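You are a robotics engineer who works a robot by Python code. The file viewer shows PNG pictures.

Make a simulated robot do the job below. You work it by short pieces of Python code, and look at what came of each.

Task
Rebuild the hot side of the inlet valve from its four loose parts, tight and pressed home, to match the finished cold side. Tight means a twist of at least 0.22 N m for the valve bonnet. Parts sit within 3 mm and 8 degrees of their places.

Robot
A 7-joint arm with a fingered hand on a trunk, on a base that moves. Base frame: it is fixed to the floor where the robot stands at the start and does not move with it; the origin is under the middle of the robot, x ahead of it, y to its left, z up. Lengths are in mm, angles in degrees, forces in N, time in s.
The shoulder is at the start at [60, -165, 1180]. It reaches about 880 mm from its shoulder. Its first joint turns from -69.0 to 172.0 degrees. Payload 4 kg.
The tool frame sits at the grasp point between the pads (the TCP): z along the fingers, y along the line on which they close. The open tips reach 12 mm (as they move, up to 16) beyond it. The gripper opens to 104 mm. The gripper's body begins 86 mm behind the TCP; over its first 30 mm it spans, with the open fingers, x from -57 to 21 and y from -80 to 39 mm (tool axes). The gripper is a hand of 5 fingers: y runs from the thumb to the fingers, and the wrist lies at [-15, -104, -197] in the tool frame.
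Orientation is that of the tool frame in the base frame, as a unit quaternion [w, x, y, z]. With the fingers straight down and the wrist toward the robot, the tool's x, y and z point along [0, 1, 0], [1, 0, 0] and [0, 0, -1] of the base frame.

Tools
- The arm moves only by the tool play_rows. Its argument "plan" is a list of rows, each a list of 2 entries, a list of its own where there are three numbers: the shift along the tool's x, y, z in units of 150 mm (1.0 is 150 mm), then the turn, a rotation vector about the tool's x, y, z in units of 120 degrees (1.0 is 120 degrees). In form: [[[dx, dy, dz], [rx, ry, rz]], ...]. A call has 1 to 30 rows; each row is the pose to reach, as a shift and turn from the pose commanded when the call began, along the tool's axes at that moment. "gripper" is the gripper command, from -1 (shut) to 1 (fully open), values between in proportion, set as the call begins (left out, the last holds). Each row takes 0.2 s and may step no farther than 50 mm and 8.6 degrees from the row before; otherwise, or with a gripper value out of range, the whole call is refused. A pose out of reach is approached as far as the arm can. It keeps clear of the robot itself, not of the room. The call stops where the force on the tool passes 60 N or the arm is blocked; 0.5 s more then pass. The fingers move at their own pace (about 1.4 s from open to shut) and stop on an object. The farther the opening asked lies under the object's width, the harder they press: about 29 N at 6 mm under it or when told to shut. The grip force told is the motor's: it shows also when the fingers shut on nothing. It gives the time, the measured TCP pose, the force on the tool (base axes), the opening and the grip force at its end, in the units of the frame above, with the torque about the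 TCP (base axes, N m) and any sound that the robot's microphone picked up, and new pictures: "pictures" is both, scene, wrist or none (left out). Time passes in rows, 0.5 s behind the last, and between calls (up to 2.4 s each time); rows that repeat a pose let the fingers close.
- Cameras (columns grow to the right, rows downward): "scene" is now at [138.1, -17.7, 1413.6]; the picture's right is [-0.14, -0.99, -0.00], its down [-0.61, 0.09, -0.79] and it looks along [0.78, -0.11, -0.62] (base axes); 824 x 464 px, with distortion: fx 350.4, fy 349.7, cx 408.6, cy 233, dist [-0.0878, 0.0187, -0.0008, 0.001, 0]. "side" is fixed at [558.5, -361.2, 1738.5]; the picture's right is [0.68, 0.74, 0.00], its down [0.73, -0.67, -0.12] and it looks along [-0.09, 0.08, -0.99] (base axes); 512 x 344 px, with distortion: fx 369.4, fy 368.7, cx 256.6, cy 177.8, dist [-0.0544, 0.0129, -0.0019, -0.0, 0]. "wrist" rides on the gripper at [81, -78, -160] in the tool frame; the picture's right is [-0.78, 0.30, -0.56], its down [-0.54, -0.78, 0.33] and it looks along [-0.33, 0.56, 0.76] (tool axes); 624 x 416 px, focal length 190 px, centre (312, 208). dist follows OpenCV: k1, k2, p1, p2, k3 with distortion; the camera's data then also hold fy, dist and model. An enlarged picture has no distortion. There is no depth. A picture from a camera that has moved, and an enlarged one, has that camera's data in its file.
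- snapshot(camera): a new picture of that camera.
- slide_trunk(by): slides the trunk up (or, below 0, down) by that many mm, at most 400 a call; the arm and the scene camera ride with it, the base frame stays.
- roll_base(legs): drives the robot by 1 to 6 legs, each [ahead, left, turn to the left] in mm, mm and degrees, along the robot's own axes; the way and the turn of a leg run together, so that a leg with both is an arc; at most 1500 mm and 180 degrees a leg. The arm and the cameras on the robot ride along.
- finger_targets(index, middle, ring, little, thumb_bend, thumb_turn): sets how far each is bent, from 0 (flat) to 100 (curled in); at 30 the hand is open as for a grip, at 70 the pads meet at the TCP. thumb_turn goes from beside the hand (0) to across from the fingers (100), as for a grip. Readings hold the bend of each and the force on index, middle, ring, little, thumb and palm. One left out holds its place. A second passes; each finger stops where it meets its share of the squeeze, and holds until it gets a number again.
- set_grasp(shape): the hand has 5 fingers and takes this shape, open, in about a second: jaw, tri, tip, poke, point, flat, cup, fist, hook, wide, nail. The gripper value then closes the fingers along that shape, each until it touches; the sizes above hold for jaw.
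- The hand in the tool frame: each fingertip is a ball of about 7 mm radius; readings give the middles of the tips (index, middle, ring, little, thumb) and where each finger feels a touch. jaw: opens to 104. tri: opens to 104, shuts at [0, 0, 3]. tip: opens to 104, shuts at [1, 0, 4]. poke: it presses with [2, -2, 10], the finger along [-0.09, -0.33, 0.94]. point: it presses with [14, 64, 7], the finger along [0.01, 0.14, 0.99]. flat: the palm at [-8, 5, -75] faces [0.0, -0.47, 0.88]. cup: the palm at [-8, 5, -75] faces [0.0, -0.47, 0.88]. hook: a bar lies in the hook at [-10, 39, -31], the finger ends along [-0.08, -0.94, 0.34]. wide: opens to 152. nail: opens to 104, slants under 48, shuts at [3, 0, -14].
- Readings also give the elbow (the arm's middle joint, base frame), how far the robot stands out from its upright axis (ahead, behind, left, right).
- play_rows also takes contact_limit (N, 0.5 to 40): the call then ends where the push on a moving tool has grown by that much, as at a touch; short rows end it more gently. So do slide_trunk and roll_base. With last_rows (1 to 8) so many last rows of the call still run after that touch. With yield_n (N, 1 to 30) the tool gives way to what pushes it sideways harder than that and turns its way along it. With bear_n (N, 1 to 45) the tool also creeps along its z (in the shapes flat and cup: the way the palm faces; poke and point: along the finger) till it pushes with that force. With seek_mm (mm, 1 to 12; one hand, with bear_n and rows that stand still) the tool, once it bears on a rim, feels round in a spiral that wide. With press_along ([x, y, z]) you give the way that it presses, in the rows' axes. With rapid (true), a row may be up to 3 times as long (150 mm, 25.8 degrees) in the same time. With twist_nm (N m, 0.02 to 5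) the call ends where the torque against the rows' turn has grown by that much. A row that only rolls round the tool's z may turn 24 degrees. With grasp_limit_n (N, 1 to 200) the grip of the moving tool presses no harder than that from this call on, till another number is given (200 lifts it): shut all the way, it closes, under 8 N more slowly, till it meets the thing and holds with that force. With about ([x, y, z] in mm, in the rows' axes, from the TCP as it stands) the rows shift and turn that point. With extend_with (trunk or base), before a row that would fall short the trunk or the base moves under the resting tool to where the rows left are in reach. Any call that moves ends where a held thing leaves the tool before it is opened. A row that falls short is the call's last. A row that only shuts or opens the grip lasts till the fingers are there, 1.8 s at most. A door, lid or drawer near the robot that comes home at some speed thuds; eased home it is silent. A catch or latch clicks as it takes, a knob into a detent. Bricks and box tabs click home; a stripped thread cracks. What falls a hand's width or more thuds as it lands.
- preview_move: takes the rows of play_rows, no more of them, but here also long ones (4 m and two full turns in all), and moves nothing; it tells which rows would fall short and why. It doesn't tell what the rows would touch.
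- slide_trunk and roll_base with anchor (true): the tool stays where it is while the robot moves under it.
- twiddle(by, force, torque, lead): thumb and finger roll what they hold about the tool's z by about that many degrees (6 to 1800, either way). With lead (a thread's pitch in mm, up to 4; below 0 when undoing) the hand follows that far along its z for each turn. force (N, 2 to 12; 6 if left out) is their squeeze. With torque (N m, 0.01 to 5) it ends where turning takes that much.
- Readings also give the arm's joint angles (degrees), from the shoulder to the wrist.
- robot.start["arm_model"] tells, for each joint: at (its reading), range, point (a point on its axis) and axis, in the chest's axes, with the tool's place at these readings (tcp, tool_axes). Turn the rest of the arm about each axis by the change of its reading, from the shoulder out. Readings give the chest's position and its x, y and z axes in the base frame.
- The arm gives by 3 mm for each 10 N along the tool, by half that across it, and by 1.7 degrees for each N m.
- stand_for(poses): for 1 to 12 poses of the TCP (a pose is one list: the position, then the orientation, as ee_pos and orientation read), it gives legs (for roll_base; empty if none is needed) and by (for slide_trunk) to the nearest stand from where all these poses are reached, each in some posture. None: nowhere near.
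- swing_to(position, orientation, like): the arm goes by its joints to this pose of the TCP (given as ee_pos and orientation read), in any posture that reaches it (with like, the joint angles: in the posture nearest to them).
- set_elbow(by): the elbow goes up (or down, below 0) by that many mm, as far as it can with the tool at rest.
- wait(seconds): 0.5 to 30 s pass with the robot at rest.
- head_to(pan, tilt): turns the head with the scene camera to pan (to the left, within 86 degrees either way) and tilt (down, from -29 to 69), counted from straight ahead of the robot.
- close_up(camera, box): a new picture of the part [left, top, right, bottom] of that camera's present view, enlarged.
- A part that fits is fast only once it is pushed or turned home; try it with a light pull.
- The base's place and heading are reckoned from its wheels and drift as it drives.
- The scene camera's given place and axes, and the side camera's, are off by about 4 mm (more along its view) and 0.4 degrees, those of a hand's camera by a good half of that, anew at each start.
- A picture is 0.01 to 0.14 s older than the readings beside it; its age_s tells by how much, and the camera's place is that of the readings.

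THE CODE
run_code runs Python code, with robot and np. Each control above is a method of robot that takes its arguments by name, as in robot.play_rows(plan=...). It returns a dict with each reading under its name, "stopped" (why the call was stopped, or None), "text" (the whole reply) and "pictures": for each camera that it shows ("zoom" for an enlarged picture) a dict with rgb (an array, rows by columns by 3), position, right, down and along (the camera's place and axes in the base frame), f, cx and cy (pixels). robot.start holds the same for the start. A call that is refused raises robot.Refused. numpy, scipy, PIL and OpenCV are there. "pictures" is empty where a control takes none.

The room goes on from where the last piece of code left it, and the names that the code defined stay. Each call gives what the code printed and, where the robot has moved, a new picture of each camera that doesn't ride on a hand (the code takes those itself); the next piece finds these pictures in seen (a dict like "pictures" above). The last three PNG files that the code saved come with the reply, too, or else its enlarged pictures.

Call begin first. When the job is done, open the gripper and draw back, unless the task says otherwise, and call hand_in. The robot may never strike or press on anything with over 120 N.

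Request:
begin()

```text
The code runs in /workdir/runs/start0.
t: 0.0
ee_pos: [431.1, -294.5, 1136.0]
orientation: [-0.001, 0.708, 0.706, 0.0]
wrist_force: [-0.4, 0.3, 0.1]
moment: [-0.01, -0.02, 0.02]
width: 103.5
grasp_force: 0.1
shape: jaw
bend: [30.0, 30.0, 30.0, 30.0, 30.0, 97.0]
finger forces: [0.0, 0.0, 0.1, 0.0, 0.0, 0.0]
fingertips: [[5.7, 58.7, 2.2], [-10.7, 59.1, 4.4], [-27.6, 58.8, -0.1], [-42.6, 56.3, -19.3], [-0.2, -58.8, 1.5]]
joint angles: [4.8, 105.4, 18.0, 125.6, -88.1, 70.3, -138.1]
elbow: [71.5, -490.9, 1277.2]
trunk travel left (down, up): [-675.0, 235.0]
robot x, y, heading: [3.6, -2.7, 0.2]
stands out: [507.0, 240.0, 240.0, 573.0]
chest position: [1.5, -3.9, 1181.1]
chest axes: [[1.0, 0.0, -0.0012], [0.0, 1.0, 0.0036], [0.0012, -0.0036, 1.0]]
head pan, tilt: [-8.3, 37.9]
at 0 s; pictures: scene, side
```

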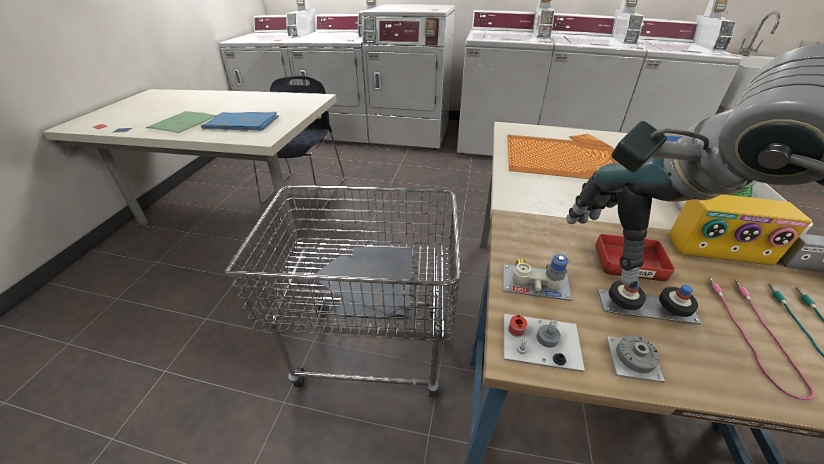

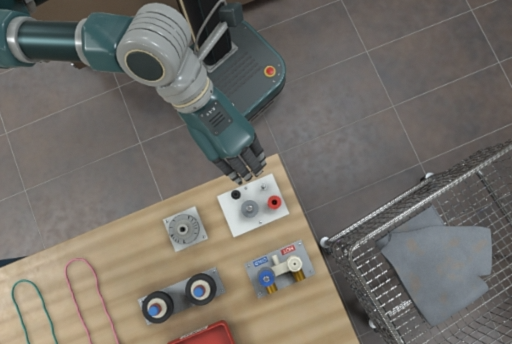

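```python
from PIL import Image
import json
def save(p,n):
    Image.fromarray(np.asarray(p['rgb']).astype(np.uint8)).save(n)
print(robot.start.keys())
print(robot.start['arm_model'])
a=robot.close_up(camera='scene',box=[490,240,600,310]); save(a['pictures']['zoom'],'a.png'); print(a['text'])
b=robot.close_up(camera='scene',box=[490,305,600,380]); save(b['pictures']['zoom'],'b.png')
c=robot.close_up(camera='side',box=[205,160,335,310]); save(c['pictures']['zoom'],'c.png')
print({k:v for k,v in c['pictures']['zoom'].items() if k!='rgb'}, c['pictures']['zoom']['rgb'].shape)
```

```text
dict_keys(['stopped', 'text', 't', 'ee_pos', 'orientation', 'wrist_force', 'moment', 'width', 'grasp_force', 'shape', 'bend', 'finger forces', 'fingertips', 'joint angles', 'elbow', 'trunk travel left (down, up)', 'robot x, y, heading', 'stands out', 'chest position', 'chest axes', 'head pan, tilt', 'pictures', 'arm_model'])
{'at': [4.77, 105.38, 18.02, 125.64, -88.07, 70.35, -138.09], 'range': [[-66.0, 170.0], [-23.0, 147.0], [-147.0, 147.0], [2.0, 144.0], [-164.0, 164.0], [-115.0, 115.0], [-172.0, 172.0]], 'point': [[58.6, -90.8, 0.3], [58.6, -160.8, 0.6], [56.3, -259.0, 27.9], [69.5, -486.6, 99.1], [157.9, -436.9, 123.3], [323.9, -300.0, 156.0], [357.1, -300.3, 112.2]], 'axis': [[0.0, -1.0, 0.0036], [-0.9964, -0.0003, -0.0843], [-0.0224, -0.9632, 0.2677], [-0.3856, 0.2554, 0.8866], [0.7627, 0.629, 0.1505], [-0.532, 0.7424, -0.4072], [0.603, -0.0055, -0.7978]], 'slides': [False, False, False, False, False, False, False], 'tcp': [428.6, -286.3, -41.2], 'tool_axes': [[0.0011, 1.0, -0.006], [1.0, -0.0011, 0.0014], [0.0014, -0.006, -1.0]]}
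6.35 times; it has an f, cx and cy of its own
{'position': array([ 558.5, -361.2, 1738.5]), 'right': array([0.6778, 0.7352, 0.    ]), 'down': array([ 0.7297, -0.6727, -0.1223]), 'along': array([-0.0899,  0.0829, -0.9925]), 'f': 840.9, 'cx': 224.9, 'cy': 40.5, 'age_s': 0.076} (346, 512, 3)
at 0 s; pictures: a.png, b.png, c.png
```

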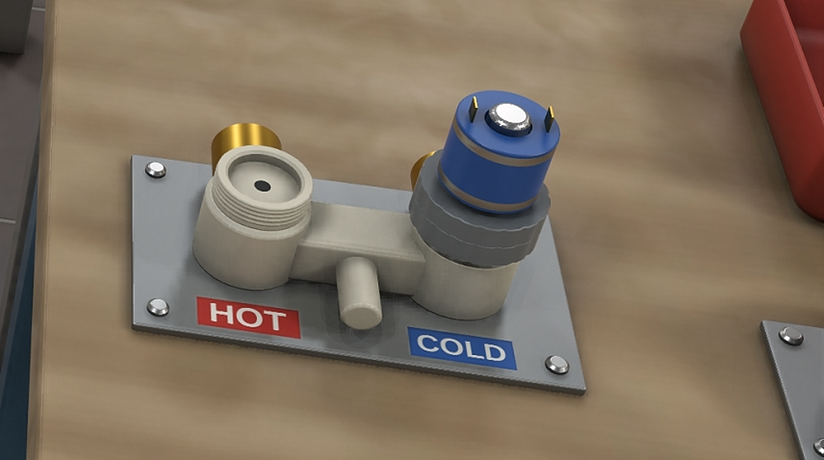

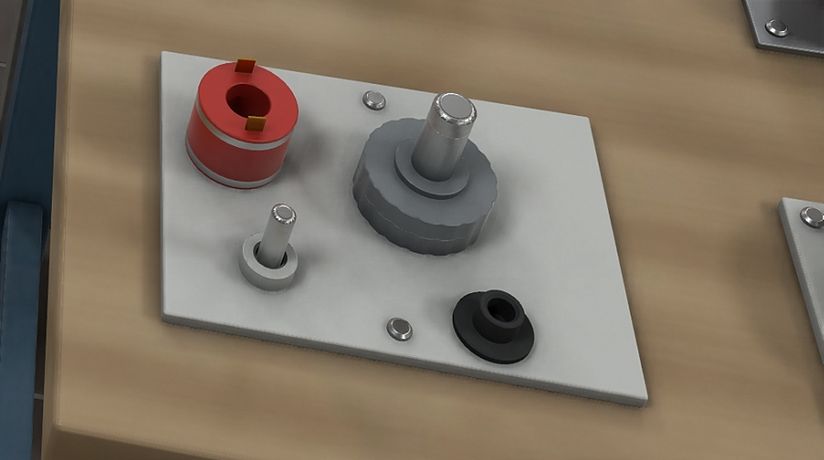

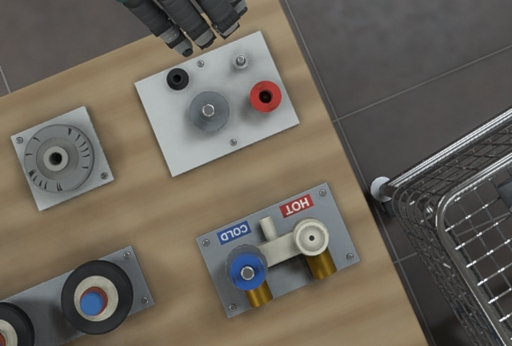

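```python
Z={}
def cu(cam,box,name):
    r=robot.close_up(camera=cam,box=box); p=r['pictures']['zoom']; Z[name]=p; save(p,name+'.png')
    print(name,{k:(v.tolist() if hasattr(v,'tolist') else v) for k,v in p.items() if k!='rgb'},p['rgb'].shape)
    return p
cu('side',[215,175,295,235],'s_parts')
cu('side',[240,240,320,300],'s_valve')
w=robot.snapshot(camera='wrist'); Z['w0']=w['pictures']['wrist']; save(Z['w0'],'w0.png')
print({k:v for k,v in Z['w0'].items() if k!='rgb'})
Z['c_valve']=a['pictures']['zoom']; Z['c_parts']=b['pictures']['zoom']
for n in ['c_valve','c_parts']: print({k:v for k,v in Z[n].items() if k!='rgb'})
```

```text
s_parts {'position': [558.5, -361.2, 1738.5], 'right': [0.6778, 0.7352, 0.0], 'down': [0.7297, -0.6727, -0.1223], 'along': [-0.0899, 0.0829, -0.9925], 'f': 2117.1, 'cx': 264.9, 'cy': 16.0, 'age_s': 0.076} (346, 512, 3)
s_valve {'position': [558.5, -361.2, 1738.5], 'right': [0.6778, 0.7352, 0.0], 'down': [0.7297, -0.6727, -0.1223], 'along': [-0.0899, 0.0829, -0.9925], 'f': 2090.6, 'cx': 122.3, 'cy': -353.9, 'age_s': 0.076} (346, 512, 3)
{'position': array([ 353.7, -215.8, 1295.5]), 'right': array([ 0.2951, -0.7774,  0.5555]), 'down': array([-0.7776, -0.5332, -0.3332]), 'along': array([ 0.5552, -0.3337, -0.7618]), 'f': 190.0, 'cx': 312.0, 'cy': 208.0, 'age_s': 0.04}
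{'position': array([ 138.1,  -17.7, 1413.6]), 'right': array([-0.1437, -0.9896, -0.0034]), 'down': array([-0.6084,  0.091 , -0.7884]), 'along': array([ 0.7805, -0.1112, -0.6152]), 'f': 2224.2, 'cx': -472.7, 'cy': -45.1, 'age_s': 0.039}
{'position': array([ 138.1,  -17.7, 1413.6]), 'right': array([-0.1437, -0.9896, -0.0034]), 'down': array([-0.6084,  0.091 , -0.7884]), 'along': array([ 0.7805, -0.1112, -0.6152]), 'f': 1996.0, 'cx': -388.9, 'cy': -414.9, 'age_s': 0.039}
at 0 s; pictures: s_parts.png, s_valve.png, w0.png
```

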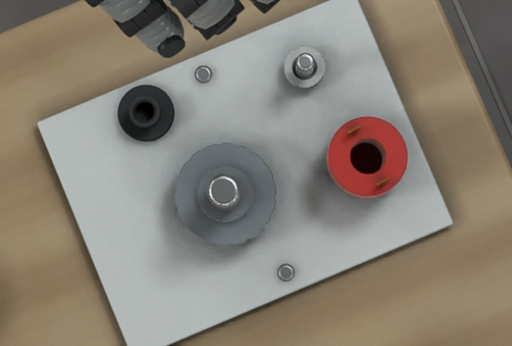

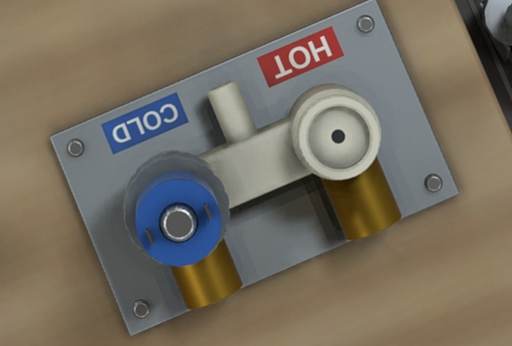

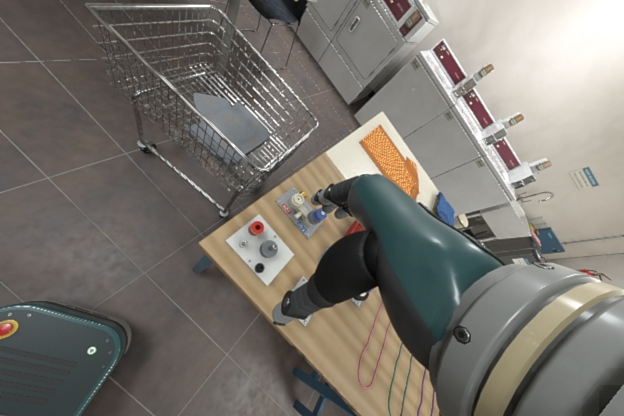

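```python
def ray(p,u,v):
    d=np.array(p['along'])+np.array(p['right'])*(u-p['cx'])/p['f']+np.array(p['down'])*(v-p['cy'])/p['f']
    return np.array(p['position'],float),d/np.linalg.norm(d)
def tri(*obs):
    A=np.zeros((3,3));b=np.zeros(3);R=[]
    for p,u,v in obs:
        o,d=ray(p,u,v);M=np.eye(3)-np.outer(d,d);A+=M;b+=M@o;R.append((o,M))
    x=np.linalg.solve(A,b)
    return x,[round(float(np.linalg.norm(M@(x-o))),2) for o,M in R]
def onz(p,u,v,z):
    o,d=ray(p,u,v);return o+d*(z-o[2])/d[2]
def proj(p,X):
    d=np.array(X,float)-p['position'];z=d@p['along']
    return np.array([p['cx']+p['f']*(d@p['right'])/z,p['cy']+p['f']*(d@p['down'])/z])
np.set_printoptions(precision=2,suppress=True,linewidth=150)
for n,a_,b_ in [('plunger',(284,213),(305,63)),('bonnet',(455,105),(223,190)),('coil',(248,102),(367,157)),('diaph',(501,308),(143,111)),('scr near',(400,328),(203,74)),('scr far',(374,99),(286,272)),('BR',(647,400),(38,123)),('TL',(163,52),(452,224))]:
    print(n,*tri((Z['c_parts'],*a_),(Z['s_parts'],*b_)))
for n,a_,b_ in [('hole',(262,185),(339,136)),('s1',(155,168),(433,183)),('s2',(157,306),(366,23)),('s3',(557,364),(76,147)),('cold',(509,116),(178,222)),('rim',(264,177),(340,136)),('tabL',(475,101),(208,211)),('tabR',(551,110),(149,236))]:
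    print(n,*tri((Z['c_valve'],*a_),(Z['s_valve'],*b_)))
```

```text
plunger [ 500.54 -290.81  839.03] [4.67, 4.67]
bonnet [ 517.53 -353.35  862.35] [4.72, 4.72]
coil [ 547.84 -298.47  835.41] [4.65, 4.65]
diaph [ 466.89 -355.15  821.12] [4.73, 4.73]
scr near [ 471.47 -324.88  809.45] [5.02, 5.02]
scr far [ 559.99 -356.83  810.57] [4.98, 4.98]
BR [ 437.34 -393.08  806.91] [5.58, 5.58]
TL [ 594.24 -289.25  807.69] [4.78, 4.78]
hole [ 688.04 -363.77  844.34] [4.86, 4.86]
s1 [ 735.44 -347.21  810.65] [4.45, 4.45]
s2 [ 666.15 -321.61  809.78] [4.64, 4.64]
s3 [ 618.45 -451.2   810.23] [5.44, 5.44]
cold [ 662.02 -433.12  892.15] [4.71, 4.71]
rim [ 687.67 -363.47  848.77] [4.85, 4.85]
tabL [ 666.27 -421.3   897.01] [4.79, 4.79]
tabR [ 657.54 -444.69  897.38] [4.73, 4.73]
at 0 s; pictures: none, as the robot has not moved
```

```python
from scipy.spatial.transform import Rotation as Rot
import cv2
def q2R(q): return Rot.from_quat([q[1],q[2],q[3],q[0]]).as_matrix()
def R2q(R):
    q=Rot.from_matrix(R).as_quat(); return [q[3],q[0],q[1],q[2]]
RD=np.array([[0,1,0],[1,0,0],[0,0,-1.]]).T
def Rz(a): return Rot.from_euler('z',a,degrees=True).as_matrix()
S={'r':robot.start}
def upd(r): S['r']=r; return r
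def pos(): return np.array(S['r']['ee_pos'],float)
def ori(): return q2R(S['r']['orientation'])
def brief(r=None):
    r=r or S['r']
    R=q2R(r['orientation']); e=Rot.from_matrix(R@RD.T).as_rotvec(degrees=True)
    print('t',r['t'],'pos',r['ee_pos'],'rot',e,'F',r['wrist_force'],'M',r['moment'],'w',r['width'],'gf',r['grasp_force'],'stop',r['stopped'])
still=[[0,0,0],[0,0,0]]
for sh in ['tip','nail','tri']:
    r=upd(robot.set_grasp(shape=sh)); print(sh,r['width'],r['fingertips'],r['bend'])
    for g in [0,-0.2,-0.5,-0.75,-0.88,-1]:
        r=upd(robot.play_rows(plan=[still]*3,gripper=g)); print(g,r['width'],r['fingertips'],r['bend'])
        if g==-0.75:
            cu('scene',[540,140,700,280],'h_'+sh)
print(r['text'])
```

```text
tip 103.0 [[1.8, 57.5, 3.1], [-8.8, -3.1, -42.1], [-24.9, -7.9, -51.4], [-37.0, -9.1, -54.9], [-0.2, -58.8, 1.5]] [31.0, 90.0, 92.0, 92.0, 30.0, 97.0]
0 50.7 [[1.1, 32.5, 4.4], [-9.0, -3.3, -47.4], [-25.4, -6.0, -55.7], [-36.6, -8.4, -60.6], [0.4, -33.5, 3.5]] [50.0, 93.0, 95.0, 96.0, 53.0, 100.0]
-0.2 41.5 [[-0.4, 27.2, 4.0], [-9.0, -3.3, -47.4], [-25.4, -6.0, -55.7], [-35.8, -7.6, -62.6], [-0.6, -28.9, 2.8]] [54.0, 93.0, 95.0, 96.0, 55.0, 100.0]
-0.5 25.4 [[0.3, 18.8, 4.4], [-9.0, -3.3, -47.4], [-25.3, -7.6, -55.8], [-37.0, -8.4, -62.4], [0.4, -21.2, 2.8]] [60.0, 93.0, 95.0, 96.0, 61.0, 100.0]
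-0.75 12.2 [[0.5, 13.1, 4.1], [-9.0, -3.3, -47.4], [-24.7, -7.1, -55.1], [-36.5, -8.2, -60.7], [0.0, -13.7, 3.6]] [65.0, 93.0, 95.0, 96.0, 66.0, 100.0]
h_tip {'position': [138.1, -17.7, 1413.6], 'right': [-0.1437, -0.9896, -0.0034], 'down': [-0.6084, 0.091, -0.7884], 'along': [0.7805, -0.1112, -0.6152], 'f': 1081.5, 'cx': -270.9, 'cy': 305.0, 'age_s': 0.029} (460, 824, 3)
-0.88 5.9 [[0.9, 9.8, 3.5], [-9.0, -3.3, -47.4], [-24.7, -7.1, -55.1], [-37.6, -8.1, -62.0], [0.7, -10.6, 2.7]] [66.0, 93.0, 95.0, 96.0, 67.0, 100.0]
-1 0.0 [[2.2, 1.2, 3.5], [-9.4, -4.4, -52.7], [-24.5, -7.5, -60.6], [-36.2, -7.9, -66.9], [-4.7, -2.5, 1.3]] [71.0, 97.0, 99.0, 100.0, 71.0, 100.0]
nail 94.7 [[0.4, 54.9, 3.8], [-8.1, -3.3, -48.3], [-24.1, -7.4, -57.9], [-35.9, -8.4, -63.1], [-1.2, -53.0, 3.4]] [33.0, 94.0, 97.0, 97.0, 32.0, 99.0]
0 52.1 [[-0.9, 31.8, -11.3], [-9.3, -3.8, -47.5], [-24.7, -7.0, -56.7], [-35.6, -8.0, -62.7], [-0.3, -32.4, -11.4]] [57.0, 93.0, 95.0, 96.0, 38.0, 100.0]
-0.2 41.6 [[0.8, 28.6, -14.5], [-9.3, -3.8, -47.5], [-24.3, -6.8, -55.0], [-37.0, -7.5, -61.3], [1.9, -28.3, -15.2]] [63.0, 93.0, 95.0, 96.0, 42.0, 100.0]
-0.5 26.0 [[1.9, 20.4, -13.5], [-9.3, -3.8, -47.5], [-24.3, -6.8, -55.0], [-35.9, -7.8, -61.8], [1.8, -21.4, -14.3]] [71.0, 93.0, 95.0, 96.0, 50.0, 100.0]
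-0.75 12.8 [[3.7, 12.8, -14.1], [-9.3, -3.8, -47.5], [-24.3, -6.8, -55.0], [-35.9, -7.8, -61.8], [2.8, -13.9, -15.1]] [73.0, 93.0, 95.0, 96.0, 50.0, 100.0]
h_nail {'position': [138.1, -17.7, 1413.6], 'right': [-0.1437, -0.9896, -0.0034], 'down': [-0.6084, 0.091, -0.7884], 'along': [0.7805, -0.1112, -0.6152], 'f': 1081.5, 'cx': -270.9, 'cy': 305.0, 'age_s': 0.038} (460, 824, 3)
-0.88 5.7 [[3.8, 9.9, -14.7], [-9.3, -3.8, -47.5], [-25.1, -7.0, -55.4], [-35.9, -7.8, -61.8], [2.8, -11.2, -14.7]] [74.0, 93.0, 95.0, 96.0, 50.0, 100.0]
-1 0.0 [[4.1, 4.5, -14.6], [-8.0, -4.3, -53.2], [-25.1, -7.0, -61.1], [-35.5, -7.0, -67.4], [2.9, -5.6, -15.2]] [77.0, 97.0, 99.0, 100.0, 52.0, 100.0]
tri 98.1 [[7.3, 54.7, 2.9], [-9.3, 55.4, 4.2], [-24.0, -7.6, -58.1], [-36.8, -7.9, -63.7], [-0.6, -56.7, 2.1]] [33.0, 33.0, 97.0, 98.0, 32.0, 98.0]
0 50.3 [[8.2, 31.8, 4.5], [-8.8, 33.5, 4.4], [-25.8, -7.4, -54.9], [-36.1, -8.4, -61.8], [-0.2, -34.7, 2.7]] [50.0, 50.0, 95.0, 96.0, 52.0, 100.0]
-0.2 40.1 [[7.8, 28.2, 3.6], [-8.6, 26.7, 2.9], [-25.8, -7.4, -54.9], [-36.1, -8.4, -61.8], [-0.1, -27.4, 3.2]] [54.0, 55.0, 95.0, 96.0, 55.0, 100.0]
-0.5 23.8 [[8.0, 20.7, 3.5], [-9.5, 20.5, 4.2], [-25.8, -7.4, -54.9], [-36.8, -7.9, -61.0], [-0.2, -19.9, 2.9]] [60.0, 60.0, 95.0, 96.0, 61.0, 100.0]
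-0.75 13.1 [[8.9, 14.7, 3.2], [-8.9, 13.1, 4.1], [-25.8, -7.4, -54.9], [-35.9, -7.8, -61.9], [-0.1, -13.9, 3.3]] [65.0, 65.0, 95.0, 96.0, 65.0, 100.0]
h_tri {'position': [138.1, -17.7, 1413.6], 'right': [-0.1437, -0.9896, -0.0034], 'down': [-0.6084, 0.091, -0.7884], 'along': [0.7805, -0.1112, -0.6152], 'f': 1081.5, 'cx': -270.9, 'cy': 305.0, 'age_s': 0.045} (460, 824, 3)
-0.88 4.4 [[9.3, 10.5, 3.8], [-8.6, 9.9, 3.7], [-25.8, -7.4, -54.9], [-37.0, -8.9, -62.8], [0.3, -10.2, 3.4]] [67.0, 68.0, 95.0, 96.0, 68.0, 100.0]
-1 0.0 [[8.4, 0.7, 3.4], [-9.8, 3.1, 1.6], [-24.5, -3.4, -65.2], [-37.4, -5.3, -70.6], [-0.9, 0.0, 1.2]] [71.0, 71.0, 100.0, 100.0, 73.0, 100.0]
t: 33.6
ee_pos: [431.3, -292.7, 1135.9]
orientation: [-0.001, 0.708, 0.706, 0.0]
wrist_force: [0.5, -0.7, -0.6]
mean force: [0.07, 0.03, -0.06]
moment: [-0.01, 0.02, 0.0]
width: 0.0
grasp_force: 29.0
shape: tri
bend: [71.0, 71.0, 100.0, 100.0, 73.0, 100.0]
finger forces: [0.0, 0.0, 0.1, 0.0, 0.0, 0.1]
fingertips: [[8.4, 0.7, 3.4], [-9.8, 3.1, 1.6], [-24.5, -3.4, -65.2], [-37.4, -5.3, -70.6], [-0.9, 0.0, 1.2]]
joint angles: [4.6, 105.7, 18.2, 125.8, -87.8, 70.2, -137.8]
elbow: [72.1, -490.3, 1278.2]
joints allow a turn about the tool's z of: [340.0, -20.0]
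trunk travel left (down, up): [-675.0, 235.0]
robot x, y, heading: [3.6, -2.7, 0.2]
stands out: [476.0, 240.0, 240.0, 572.0]
chest position: [1.5, -3.9, 1181.1]
chest axes: [[1.0, 0.0, -0.0012], [0.0, 1.0, 0.0036], [0.0012, -0.0036, 1.0]]
head pan, tilt: [-8.3, 37.9]
at 34 s; pictures: scene, side, h_tip.png, h_nail.png, h_tri.png
```

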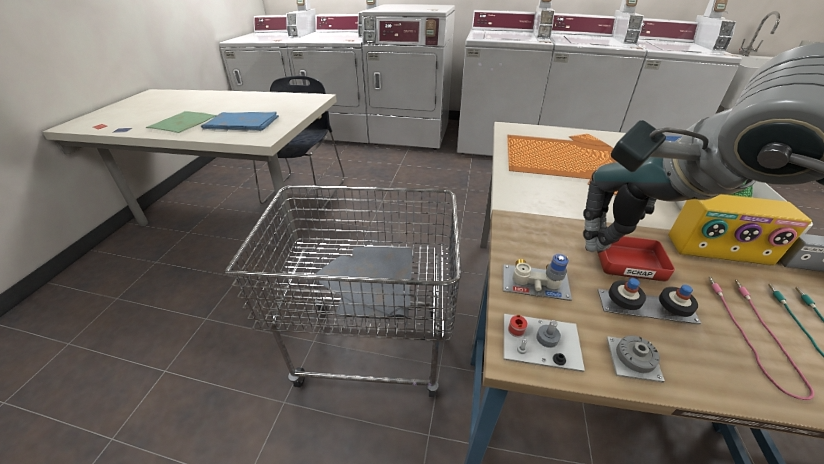

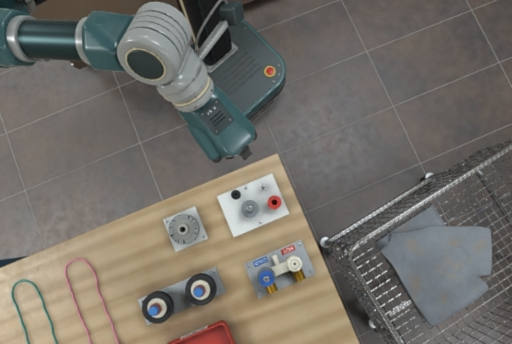

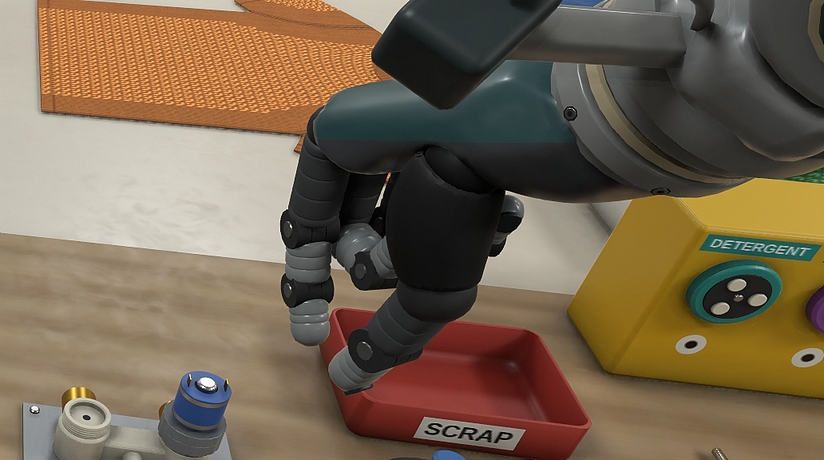

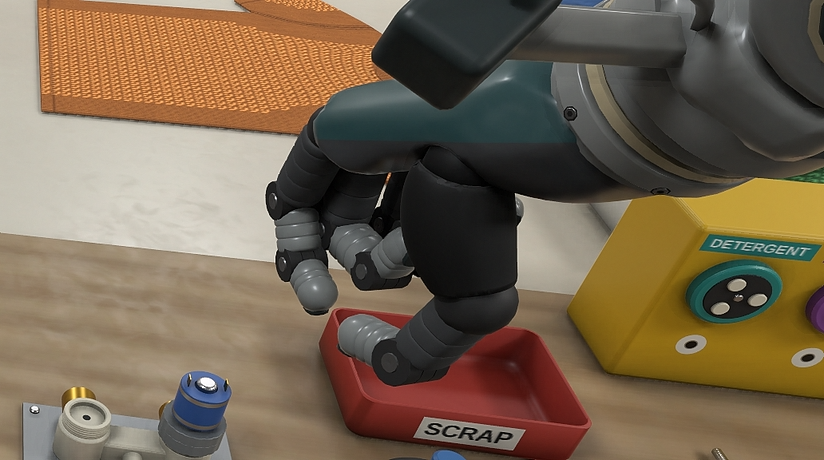

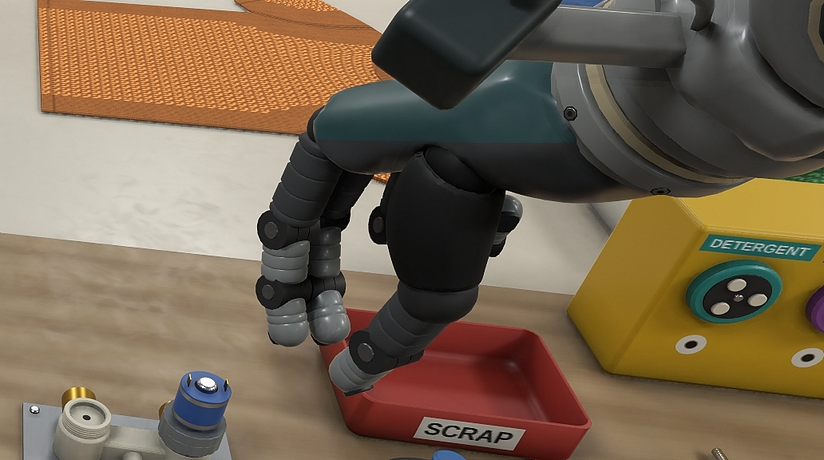

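```python
def Ryaw(a): return Rz(a)@RD
S['cp']=pos(); S['cR']=ori()
def rows_to(P,R,step=30,astep=7,p0=None,R0=None,nmin=1):
    p0=S['cp'] if p0 is None else p0; R0=S['cR'] if R0 is None else R0
    d=R0.T@(np.array(P,float)-p0); rv=Rot.from_matrix(R0.T@R).as_rotvec(degrees=True)
    n=int(max(nmin,np.ceil(np.linalg.norm(d)/step),np.ceil(np.linalg.norm(rv)/astep)))
    return [[(d*k/n/150).tolist(),(rv*k/n/120).tolist()] for k in range(1,n+1)]
def goto(P,R=None,step=30,astep=7,hold=0,v=True,**kw):
    R=S['cR'] if R is None else R
    rows=rows_to(P,R,step,astep); rows+= [rows[-1]]*hold
    assert len(rows)<=30,len(rows)
    r=upd(robot.play_rows(plan=rows,**kw))
    if r['stopped'] or 'bear_n' in kw or 'yield_n' in kw: S['cp']=pos(); S['cR']=ori()
    else: S['cp']=np.array(P,float); S['cR']=R
    if v: brief()
    return r
for P in [(467,-355,830),(688,-364,860),(688,-364,950)]:
    for yaw in [-110,-65,-20,25,70]:
        t=robot.preview_move(plan=rows_to(P,Ryaw(yaw),step=1000,astep=180))['text']
        print(P,yaw,t.replace('\n',' | ')[:330])
```

```text
(467, -355, 830) -110 every row is in reach | fingertips at the last pose, as now bent (base frame): [[474.0, -359.0, 828.0], [456.0, -355.0, 829.0], [444.0, -343.0, 897.0], [433.0, -338.0, 902.0], [466.0, -355.0, 830.0]]
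(467, -355, 830) -65 every row is in reach | fingertips at the last pose, as now bent (base frame): [[474.0, -353.0, 828.0], [459.0, -363.0, 829.0], [442.0, -363.0, 897.0], [431.0, -367.0, 902.0], [466.0, -356.0, 830.0]]
(467, -355, 830) -20 every row is in reach | fingertips at the last pose, as now bent (base frame): [[470.0, -348.0, 828.0], [466.0, -366.0, 829.0], [454.0, -378.0, 897.0], [449.0, -389.0, 902.0], [466.0, -357.0, 830.0]]
(467, -355, 830) 25 every row is in reach | fingertips at the last pose, as now bent (base frame): [[464.0, -348.0, 828.0], [474.0, -363.0, 829.0], [474.0, -380.0, 897.0], [478.0, -391.0, 902.0], [467.0, -357.0, 830.0]]
(467, -355, 830) 70 would fall short: row 1 (row 1: joint 7 at its end (1 is at the shoulder); short by 213.0 mm and 48.0 degrees; another posture of the arm reaches the last pose; with extend_with the robot looks for a place from which the rows are in reach) | fingertips at the last pose, as now bent (base frame): [[459.0, -352.0, 828.0], [477.0, 
(688, -364, 860) -110 would fall short: row 1 (row 1: joint 1, 2 at its end (1 is at the shoulder); short by 94.0 mm and 26.0 degrees; the last pose is in reach with the trunk moved by -50.0 mm; with extend_with the robot looks for a place from which the rows are in reach) | fingertips at the last pose, as now bent (base frame): [[695.0, -368.0, 858.
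(688, -364, 860) -65 would fall short: row 1 (row 1: joint 1, 2 at its end (1 is at the shoulder); short by 48.0 mm and 8.0 degrees; another posture of the arm reaches the last pose; with extend_with the robot looks for a place from which the rows are in reach) | fingertips at the last pose, as now bent (base frame): [[695.0, -362.0, 858.0], [680.0,
(688, -364, 860) -20 would fall short: row 1 (row 1: joint 1, 2 at its end (1 is at the shoulder); short by 13.0 mm and 1.0 degrees; another posture of the arm reaches the last pose; with extend_with the robot looks for a place from which the rows are in reach) | fingertips at the last pose, as now bent (base frame): [[691.0, -357.0, 858.0], [687.0,
(688, -364, 860) 25 would fall short: row 1 (row 1: joint 1, 7 at its end (1 is at the shoulder); short by 131.0 mm and 9.0 degrees; another posture of the arm reaches the last pose; with extend_with the robot looks for a place from which the rows are in reach) | fingertips at the last pose, as now bent (base frame): [[685.0, -357.0, 858.0], [695.0
(688, -364, 860) 70 would fall short: row 1 (row 1: joint 7 at its end (1 is at the shoulder); short by 270.0 mm and 49.0 degrees; no clear posture reaches the last pose from here; it does with the base 100.0 mm ahead and 0.0 to the left; it does with the tool turned by [-10.0, -28.0, 0.0] degrees about the base axes; with extend_with the robot loo
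(688, -364, 950) -110 would fall short: row 1 (row 1: joint 1, 2 at its end (1 is at the shoulder); short by 60.0 mm and 20.0 degrees; another posture of the arm reaches the last pose; with extend_with the robot looks for a place from which the rows are in reach) | fingertips at the last pose, as now bent (base frame): [[695.0, -368.0, 948.0], [677.0
(688, -364, 950) -65 would fall short: row 1 (row 1: joint 1, 2 at its end (1 is at the shoulder); short by 8.0 mm and 2.0 degrees; another posture of the arm reaches the last pose; with extend_with the robot looks for a place from which the rows are in reach) | fingertips at the last pose, as now bent (base frame): [[695.0, -362.0, 948.0], [680.0, 
(688, -364, 950) -20 every row is in reach | fingertips at the last pose, as now bent (base frame): [[691.0, -357.0, 948.0], [687.0, -374.0, 949.0], [675.0, -386.0, 1017.0], [670.0, -397.0, 1022.0], [687.0, -365.0, 950.0]]
(688, -364, 950) 25 would fall short: row 1 (row 1: joint 1, 7 at its end (1 is at the shoulder); short by 117.0 mm and 9.0 degrees; another posture of the arm reaches the last pose; with extend_with the robot looks for a place from which the rows are in reach) | fingertips at the last pose, as now bent (base frame): [[685.0, -356.0, 948.0], [694.0
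(688, -364, 950) 70 would fall short: row 1 (row 1: joint 7 at its end (1 is at the shoulder); short by 228.0 mm and 49.0 degrees; no clear posture reaches the last pose from here; it does with the base 100.0 mm ahead and 0.0 to the left; it does with the tool turned by [-10.0, -28.0, 0.0] degrees about the base axes; with extend_with the robot loo
at 34 s; pictures: scene, side
```

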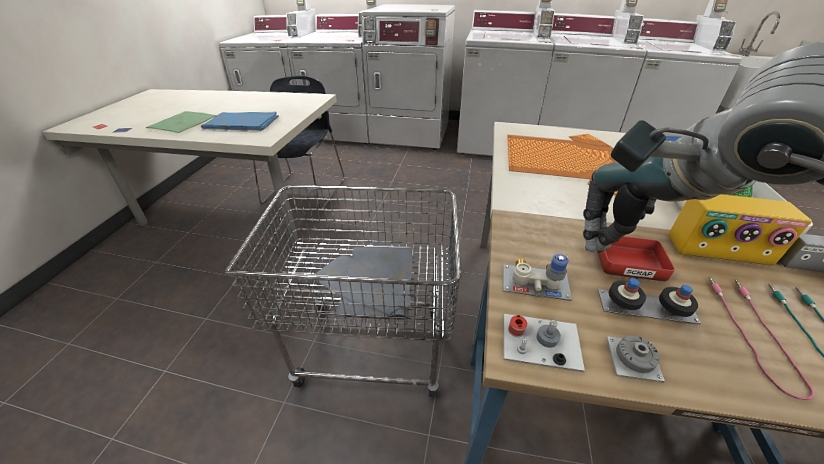

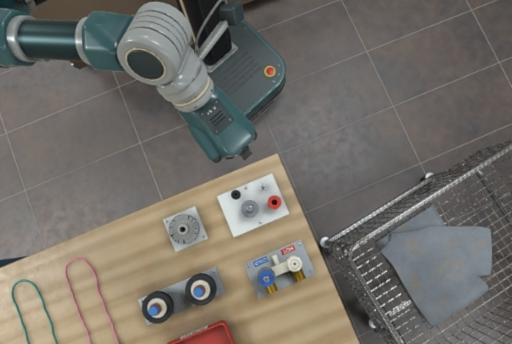

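```python
poses=[list(P)+R2q(Ryaw(y)) for P in [(467,-355,825),(688,-364,855),(688,-364,950)] for y in [-110,-65,-20,10]]
r=robot.stand_for(poses=poses); print(r['text'])
r=upd(robot.head_to(pan=-35,tilt=66)); save(r['pictures']['scene'],'a.png'); Z['floor']=r['pictures']['scene']
print({k:v for k,v in Z['floor'].items() if k!='rgb'})
cu('side',[150,0,400,260],'b')
```

```text
legs: [[150.0, 0.0, 0.0]]
by: 0.0
{'position': array([ 100.8,  -39.4, 1376.7]), 'right': array([-0.57, -0.82, -0.  ]), 'down': array([-0.75,  0.52, -0.41]), 'along': array([ 0.33, -0.23, -0.91]), 'f': 350.4, 'cx': 408.6, 'cy': 233.0, 'fy': 349.7, 'dist': array([-0.09,  0.02, -0.  ,  0.  ,  0.  ]), 'model': 'radial', 'age_s': 0.015}
b {'position': [558.5, -361.2, 1738.5], 'right': [0.6778, 0.7352, 0.0], 'down': [0.7297, -0.6727, -0.1223], 'along': [-0.0899, 0.0829, -0.9925], 'f': 482.6, 'cx': 231.3, 'cy': 236.5, 'age_s': 0.085} (346, 512, 3)
at 35 s; pictures: scene, side, a.png, b.png
```

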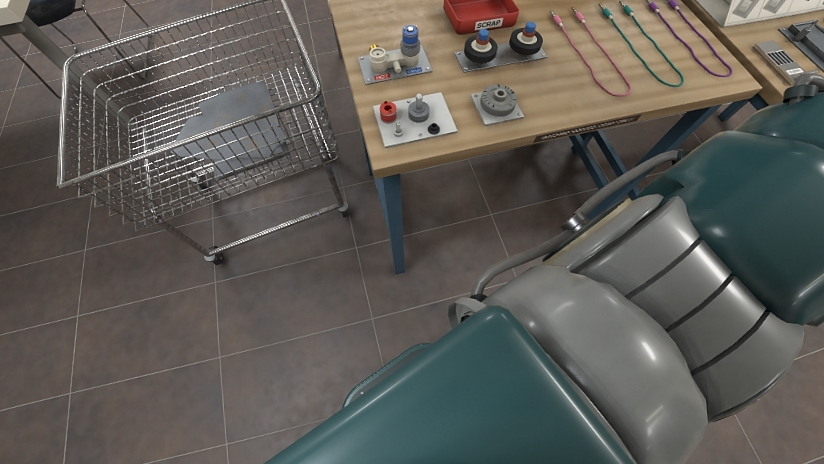

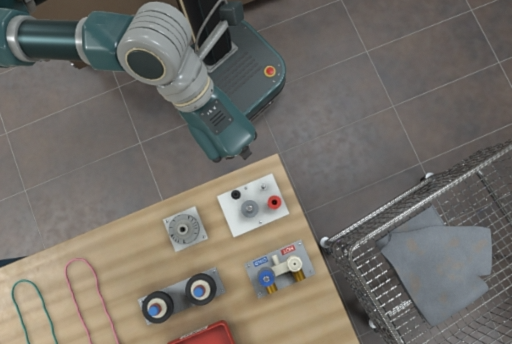

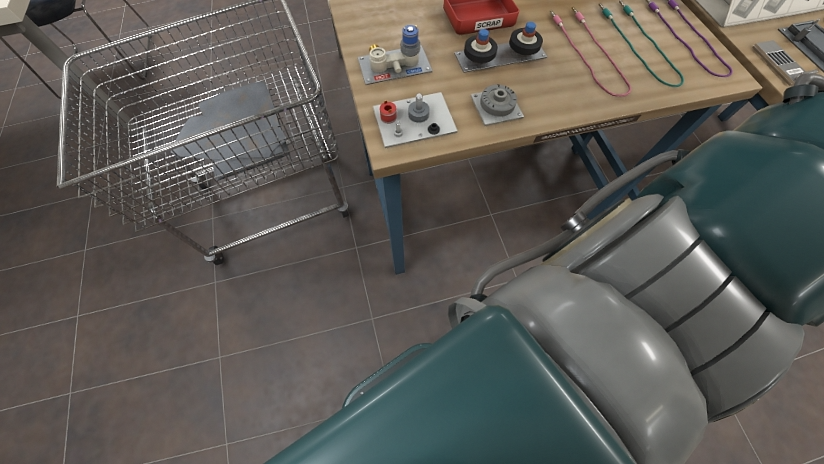

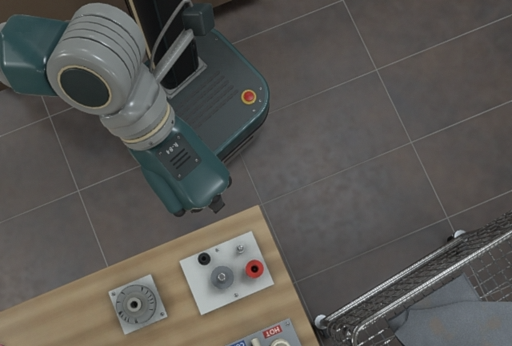

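```python
def undist(p,u,v):
    if 'dist' not in p: return u,v
    K=np.array([[p['f'],0,p['cx']],[0,p['fy'],p['cy']],[0,0,1]])
    x=cv2.undistortPoints(np.array([[[u,v]]],float),K,np.array(p['dist'],float))[0,0]
    return p['cx']+p['f']*x[0],p['cy']+p['f']*x[1]
F=Z['floor']
for n,uv,z in [('leg',(399,273),0),('corner',(373,171),805),('corner2',(761,88),805),('wheel',(217,258),0),('wheel2',(344,212),0),('basket',(60,185),750)]:
    print(n,onz(F,*undist(F,*uv),z))
sp=robot.start['pictures']['side']
print('base', [onz(sp,*undist(sp,*uv),z) for uv,z in [((283,68),250),((283,88),250),((250,122),250)]])
AM=robot.start['arm_model']
def fk(q):
    R=np.eye(3);t=np.zeros(3);pts=[]
    for i in range(7):
        ax=np.array(AM['axis'][i]);p=np.array(AM['point'][i])
        pts.append(R@p+t)
        Ri=Rot.from_rotvec(ax/np.linalg.norm(ax)*np.radians(q[i]-AM['at'][i])).as_matrix()
        t=R@(p-Ri@p)+t;R=R@Ri
    return R@np.array(AM['tcp'])+t,R@np.array(AM['tool_axes']).T,pts
from scipy.optimize import least_squares
lo,hi=np.array(AM['range']).T
def ik(P,R,q0):
    mid=(lo+hi)/2
    def f(q):
        p,Rq,_=fk(q)
        return np.r_[p-P,3*Rot.from_matrix(Rq@R.T).as_rotvec(degrees=True),1.5*((q-mid)/((hi-lo)/2))**3]
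    s=least_squares(f,np.clip(q0,lo+.1,hi-.1),bounds=(lo,hi))
    return s.x,np.linalg.norm(s.fun[:6])
for bx,by,bh,bz in [(130,-30,0,1180),(130,-30,0,1100),(130,-30,-20,1100),(130,-100,-20,1100)]:
    print('stand',bx,by,bh,bz)
    for P in [(467,-355,825),(688,-364,860)]:
        for y in [-110,-65,-20,10]:
            q,e=ik(Rz(-bh)@(np.array(P)-[bx,by,bz]),Rz(-bh)@Ryaw(y),np.array(AM['at']))
            print(P,y,q.round(),round(e,1),'elbow z',round(fk(q)[2][3][2]+bz))
```

```text
leg [ 478.4  -251.42    0.  ]
corner [ 457.47 -202.52  805.  ]
corner2 [  134.83 -1103.27   805.  ]
wheel [977.79 354.     0.  ]
wheel2 [ 851.04 -210.31    0.  ]
basket [884.37 387.   750.  ]
base [array([154.76, 162.97, 250.  ]), array([219.22, 102.29, 250.  ]), array([233.75, -98.95, 250.  ])]
stand 130 -30 0 1180
(467, -355, 825) -110 [  83.   68. -114.  124. -116.  103.   -8.] 0.0 elbow z 1156
(467, -355, 825) -65 [  53.   80.  -89.  137. -150.   95.  -50.] 0.0 elbow z 1135
(467, -355, 825) -20 [  66.   96. -107.  138. -164.   55.  -88.] 0.2 elbow z 1184
(467, -355, 825) 10 [  54.  102.  -95.  131. -151.   26. -124.] 0.0 elbow z 1209
(688, -364, 860) -110 [-66. 147.  27.  85. -82.  72. -31.] 20.7 elbow z 1283
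(688, -364, 860) -65 [  86.   56. -106.   97. -130.   85.  -65.] 0.0 elbow z 1161
(688, -364, 860) -20 [  69.   70.  -85.  103. -136.   59. -112.] 0.0 elbow z 1133
(688, -364, 860) 10 [  73.   73.  -91.   97. -112.   39. -156.] 0.0 elbow z 1148
stand 130 -30 0 1100
(467, -355, 825) -110 [-46. 130.  18. 130. -94.  83.  -6.] 0.0 elbow z 1242
(467, -355, 825) -65 [  63.   85.  -82.  143. -137.  102.  -56.] 0.0 elbow z 1082
(467, -355, 825) -20 [  47.  105.  -73.  144. -145.   56.  -97.] 2.7 elbow z 1153
(467, -355, 825) 10 [  33.  113.  -65.  138. -131.   25. -132.] 0.0 elbow z 1204
(688, -364, 860) -110 [-64. 145.  37.  81. -83.  89. -36.] 0.0 elbow z 1212
(688, -364, 860) -65 [ -55.  136.   31.  101. -107.   69.  -60.] 0.0 elbow z 1232
(688, -364, 860) -20 [  80.   72.  -86.  107. -127.   66. -117.] 0.0 elbow z 1082
(688, -364, 860) 10 [  79.   76.  -84.  101. -105.   50. -160.] 0.0 elbow z 1083
stand 130 -30 -20 1100
(467, -355, 825) -110 [-66. 147.  46. 119. -93.  90. -11.] 0.0 elbow z 1209
(467, -355, 825) -65 [ -59.  140.   36.  134. -123.   77.  -38.] 0.0 elbow z 1227
(467, -355, 825) -20 [ -50.  123.   24.  137. -145.   51.  -80.] 0.0 elbow z 1212
(467, -355, 825) 10 [ -42.  118.   16.  131. -131.   25. -124.] 0.0 elbow z 1209
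(688, -364, 860) -110 [-66. 147.  53.  94. -94.  75. -36.] 83.3 elbow z 1210
(688, -364, 860) -65 [ -66.  147.   50.   98. -111.   63.  -65.] 41.2 elbow z 1209
(688, -364, 860) -20 [ -66.  147.   46.   94. -111.   42. -105.] 0.0 elbow z 1209
(688, -364, 860) 10 [ -66.  143.   44.   89.  -79.   25. -162.] 0.0 elbow z 1203
stand 130 -100 -20 1100
(467, -355, 825) -110 [-66. 147.  51. 125. -90.  88.  -6.] 29.4 elbow z 1209
(467, -355, 825) -65 [ -66.  147.   48.  136. -118.   85.  -31.] 5.7 elbow z 1208
(467, -355, 825) -20 [ -58.  135.   34.  142. -145.   61.  -66.] 0.0 elbow z 1217
(467, -355, 825) 10 [ -54.  124.   29.  138. -144.   36. -103.] 0.0 elbow z 1206
(688, -364, 860) -110 [-66. 147.  56. 100. -93.  73. -29.] 104.4 elbow z 1211
(688, -364, 860) -65 [ -66.  147.   54.  104. -112.   63.  -59.] 65.0 elbow z 1210
(688, -364, 860) -20 [ -66.  147.   50.  103. -118.   44.  -94.] 21.9 elbow z 1209
(688, -364, 860) 10 [ -66.  147.   47.   96.  -98.   27. -139.] 5.5 elbow z 1208
at 35 s; pictures: none, as the robot has not moved
```

```python
r=upd(robot.set_grasp(shape='tip'))
r=upd(robot.roll_base(legs=[[110,0,5]])); brief()
r=upd(robot.slide_trunk(by=-50)); brief()
r=upd(robot.head_to(pan=-40,tilt=46))
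S['cp']=pos(); S['cR']=ori()
print(r['text'])
for P in [(467,-355,830),(688,-364,860),(688,-364,950)]:
    for yaw in [-110,-65,-20,10]:
        t=robot.preview_move(plan=rows_to(P,Ryaw(yaw),step=1000,astep=180))['text']
        print(P,yaw,t.split('\n')[0][:230])
```

```text
t 38.0 pos [567.4, -250.3, 1137.1] rot [0.24 0.08 5.03] F [0.2, -0.3, -0.5] M [0.06, 0.04, 0.0] w 103.8 gf 0.0 stop None
t 39.2 pos [567.9, -250.9, 1086.7] rot [0.24 0.08 4.94] F [0.2, -0.7, -0.8] M [0.01, -0.02, 0.0] w 103.8 gf 0.1 stop None
t: 40.4
ee_pos: [567.3, -249.8, 1087.5]
orientation: [-0.002, 0.675, 0.737, 0.001]
wrist_force: [0.1, 0.4, -0.7]
moment: [-0.03, 0.0, -0.05]
width: 103.8
grasp_force: 0.0
shape: tip
bend: [30.0, 93.0, 95.0, 96.0, 33.0, 97.0]
finger forces: [0.0, 0.0, 0.1, 0.0, 0.0, 0.1]
fingertips: [[0.0, 58.1, 2.2], [-9.5, -2.9, -46.6], [-24.6, -6.9, -56.0], [-36.9, -8.0, -62.2], [0.0, -58.8, 2.0]]
joint angles: [4.7, 105.7, 18.1, 125.8, -87.8, 70.2, -137.8]
elbow: [229.0, -476.8, 1230.1]
trunk travel left (down, up): [-625.0, 285.0]
robot x, y, heading: [111.9, 5.0, 5.1]
stands out: [498.0, 240.0, 240.0, 572.0]
chest position: [114.0, 1.8, 1129.5]
chest axes: [[0.9962, 0.0874, -0.0011], [-0.0874, 0.9962, 0.0036], [0.0014, -0.0035, 1.0]]
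head pan, tilt: [-39.9, 46.0]
(467, -355, 830) -110 every row is in reach
(467, -355, 830) -65 every row is in reach
(467, -355, 830) -20 every row is in reach
(467, -355, 830) 10 every row is in reach
(688, -364, 860) -110 every row is in reach
(688, -364, 860) -65 every row is in reach
(688, -364, 860) -20 every row is in reach
(688, -364, 860) 10 every row is in reach
(688, -364, 950) -110 every row is in reach
(688, -364, 950) -65 every row is in reach
(688, -364, 950) -20 every row is in reach
(688, -364, 950) 10 every row is in reach
at 40 s; pictures: scene, side
```

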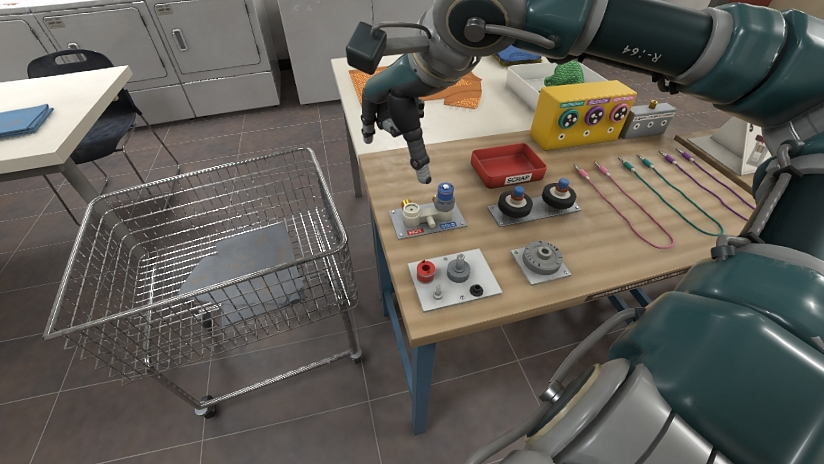

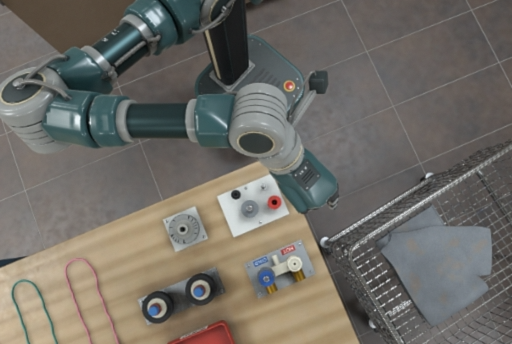

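```python
def projd(p,X):
    u,v=proj(p,X)
    if 'dist' in p:
        x=(u-p['cx'])/p['f'];y=(v-p['cy'])/p['f'];k1,k2,p1,p2,k3=p['dist'];r2=x*x+y*y;s=1+k1*r2+k2*r2*r2
        return np.array([p['cx']+p['f']*(x*s+2*p1*x*y+p2*(r2+2*x*x)),p['cy']+p['fy']*(y*s+p1*(r2+2*y*y)+2*p2*x*y)])
    return np.array([u,v])
def look(cam,X,half,name,sv=True):
    p=robot.snapshot(camera=cam)['pictures'][cam]
    H,W=p['rgb'].shape[:2]
    u,v=projd(p,X); z=(np.array(X)-p['position'])@p['along']
    h=half*p['f']/z; w=h*W/H
    w=min(w,W/2);h=min(h,H/2)
    u=np.clip(u,w,W-w);v=np.clip(v,h,H-h)
    r=robot.close_up(camera=cam,box=[float(u-w),float(v-h),float(u+w),float(v+h)])
    q=r['pictures']['zoom']; q['tcp']=pos(); q['R']=ori(); q['cam']=cam; Z[name]=q
    if sv: save(q,name+'.png')
    return q
goto([520,-370,940],Ryaw(-20),hold=2)
w=robot.snapshot(camera='wrist')['pictures']['wrist']; save(w,'w.png')
look('wrist',[515,-335,825],70,'p1')
look('wrist',[675,-395,850],60,'v1')
```

```text
t 42.7 pos [520.0, -369.3, 938.9] rot [  0.16   0.   -19.95] F [0.4, -0.2, -0.1] M [-0.01, 0.0, -0.05] w 103.8 gf 0.0 stop None
at 43 s; pictures: scene, side, w.png, p1.png, v1.png
```

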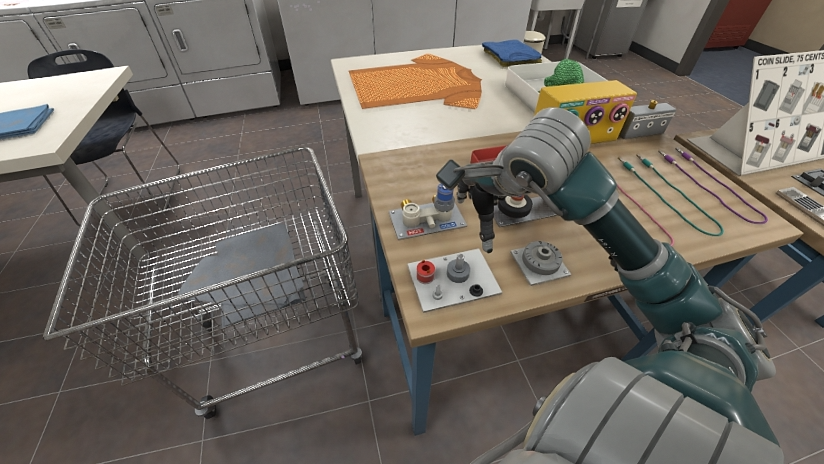

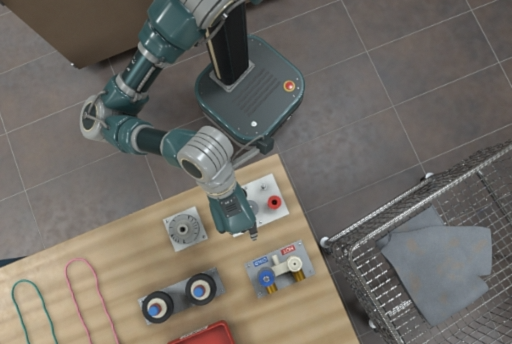

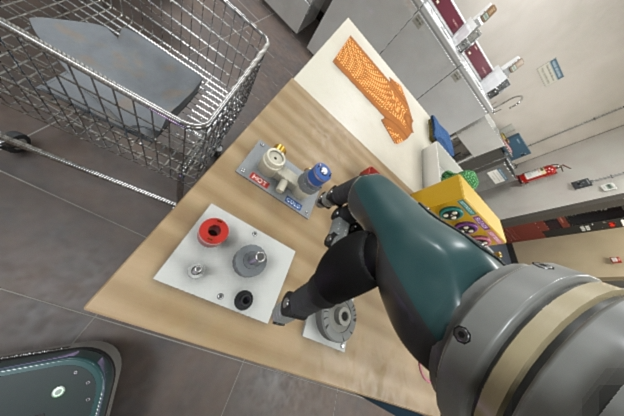

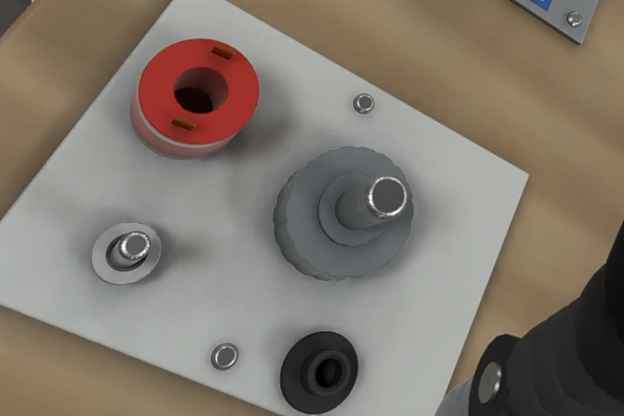

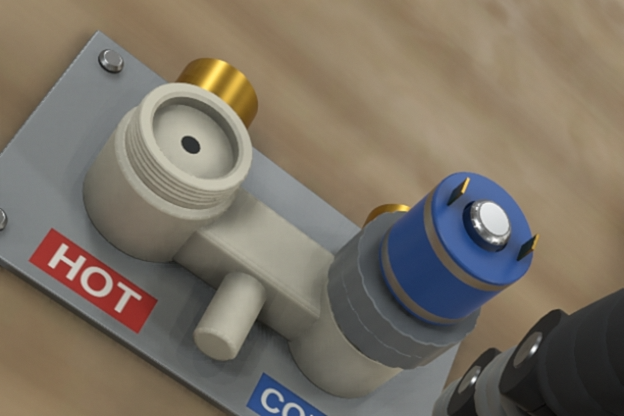

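```python
goto([500,-400,930],Ryaw(-65),hold=2)
look('wrist',[515,-335,825],75,'p2')
look('wrist',[675,-395,850],65,'v2')
goto([430,-410,930],Ryaw(-20),hold=2)
look('wrist',[515,-335,825],75,'p3')
look('wrist',[675,-395,850],65,'v3',sv=False)
```

```text
t 44.6 pos [499.9, -401.4, 927.7] rot [ -0.34   0.   -65.4 ] F [-1.0, 0.2, 0.4] M [0.02, 0.0, 0.02] w 103.8 gf 0.0 stop None
t 47.3 pos [431.0, -408.4, 929.3] rot [ -0.08  -0.24 -20.36] F [0.3, 0.7, 0.2] M [-0.02, 0.01, 0.02] w 103.8 gf 0.0 stop None
at 47 s; pictures: scene, side, p2.png, v2.png, p3.png
```

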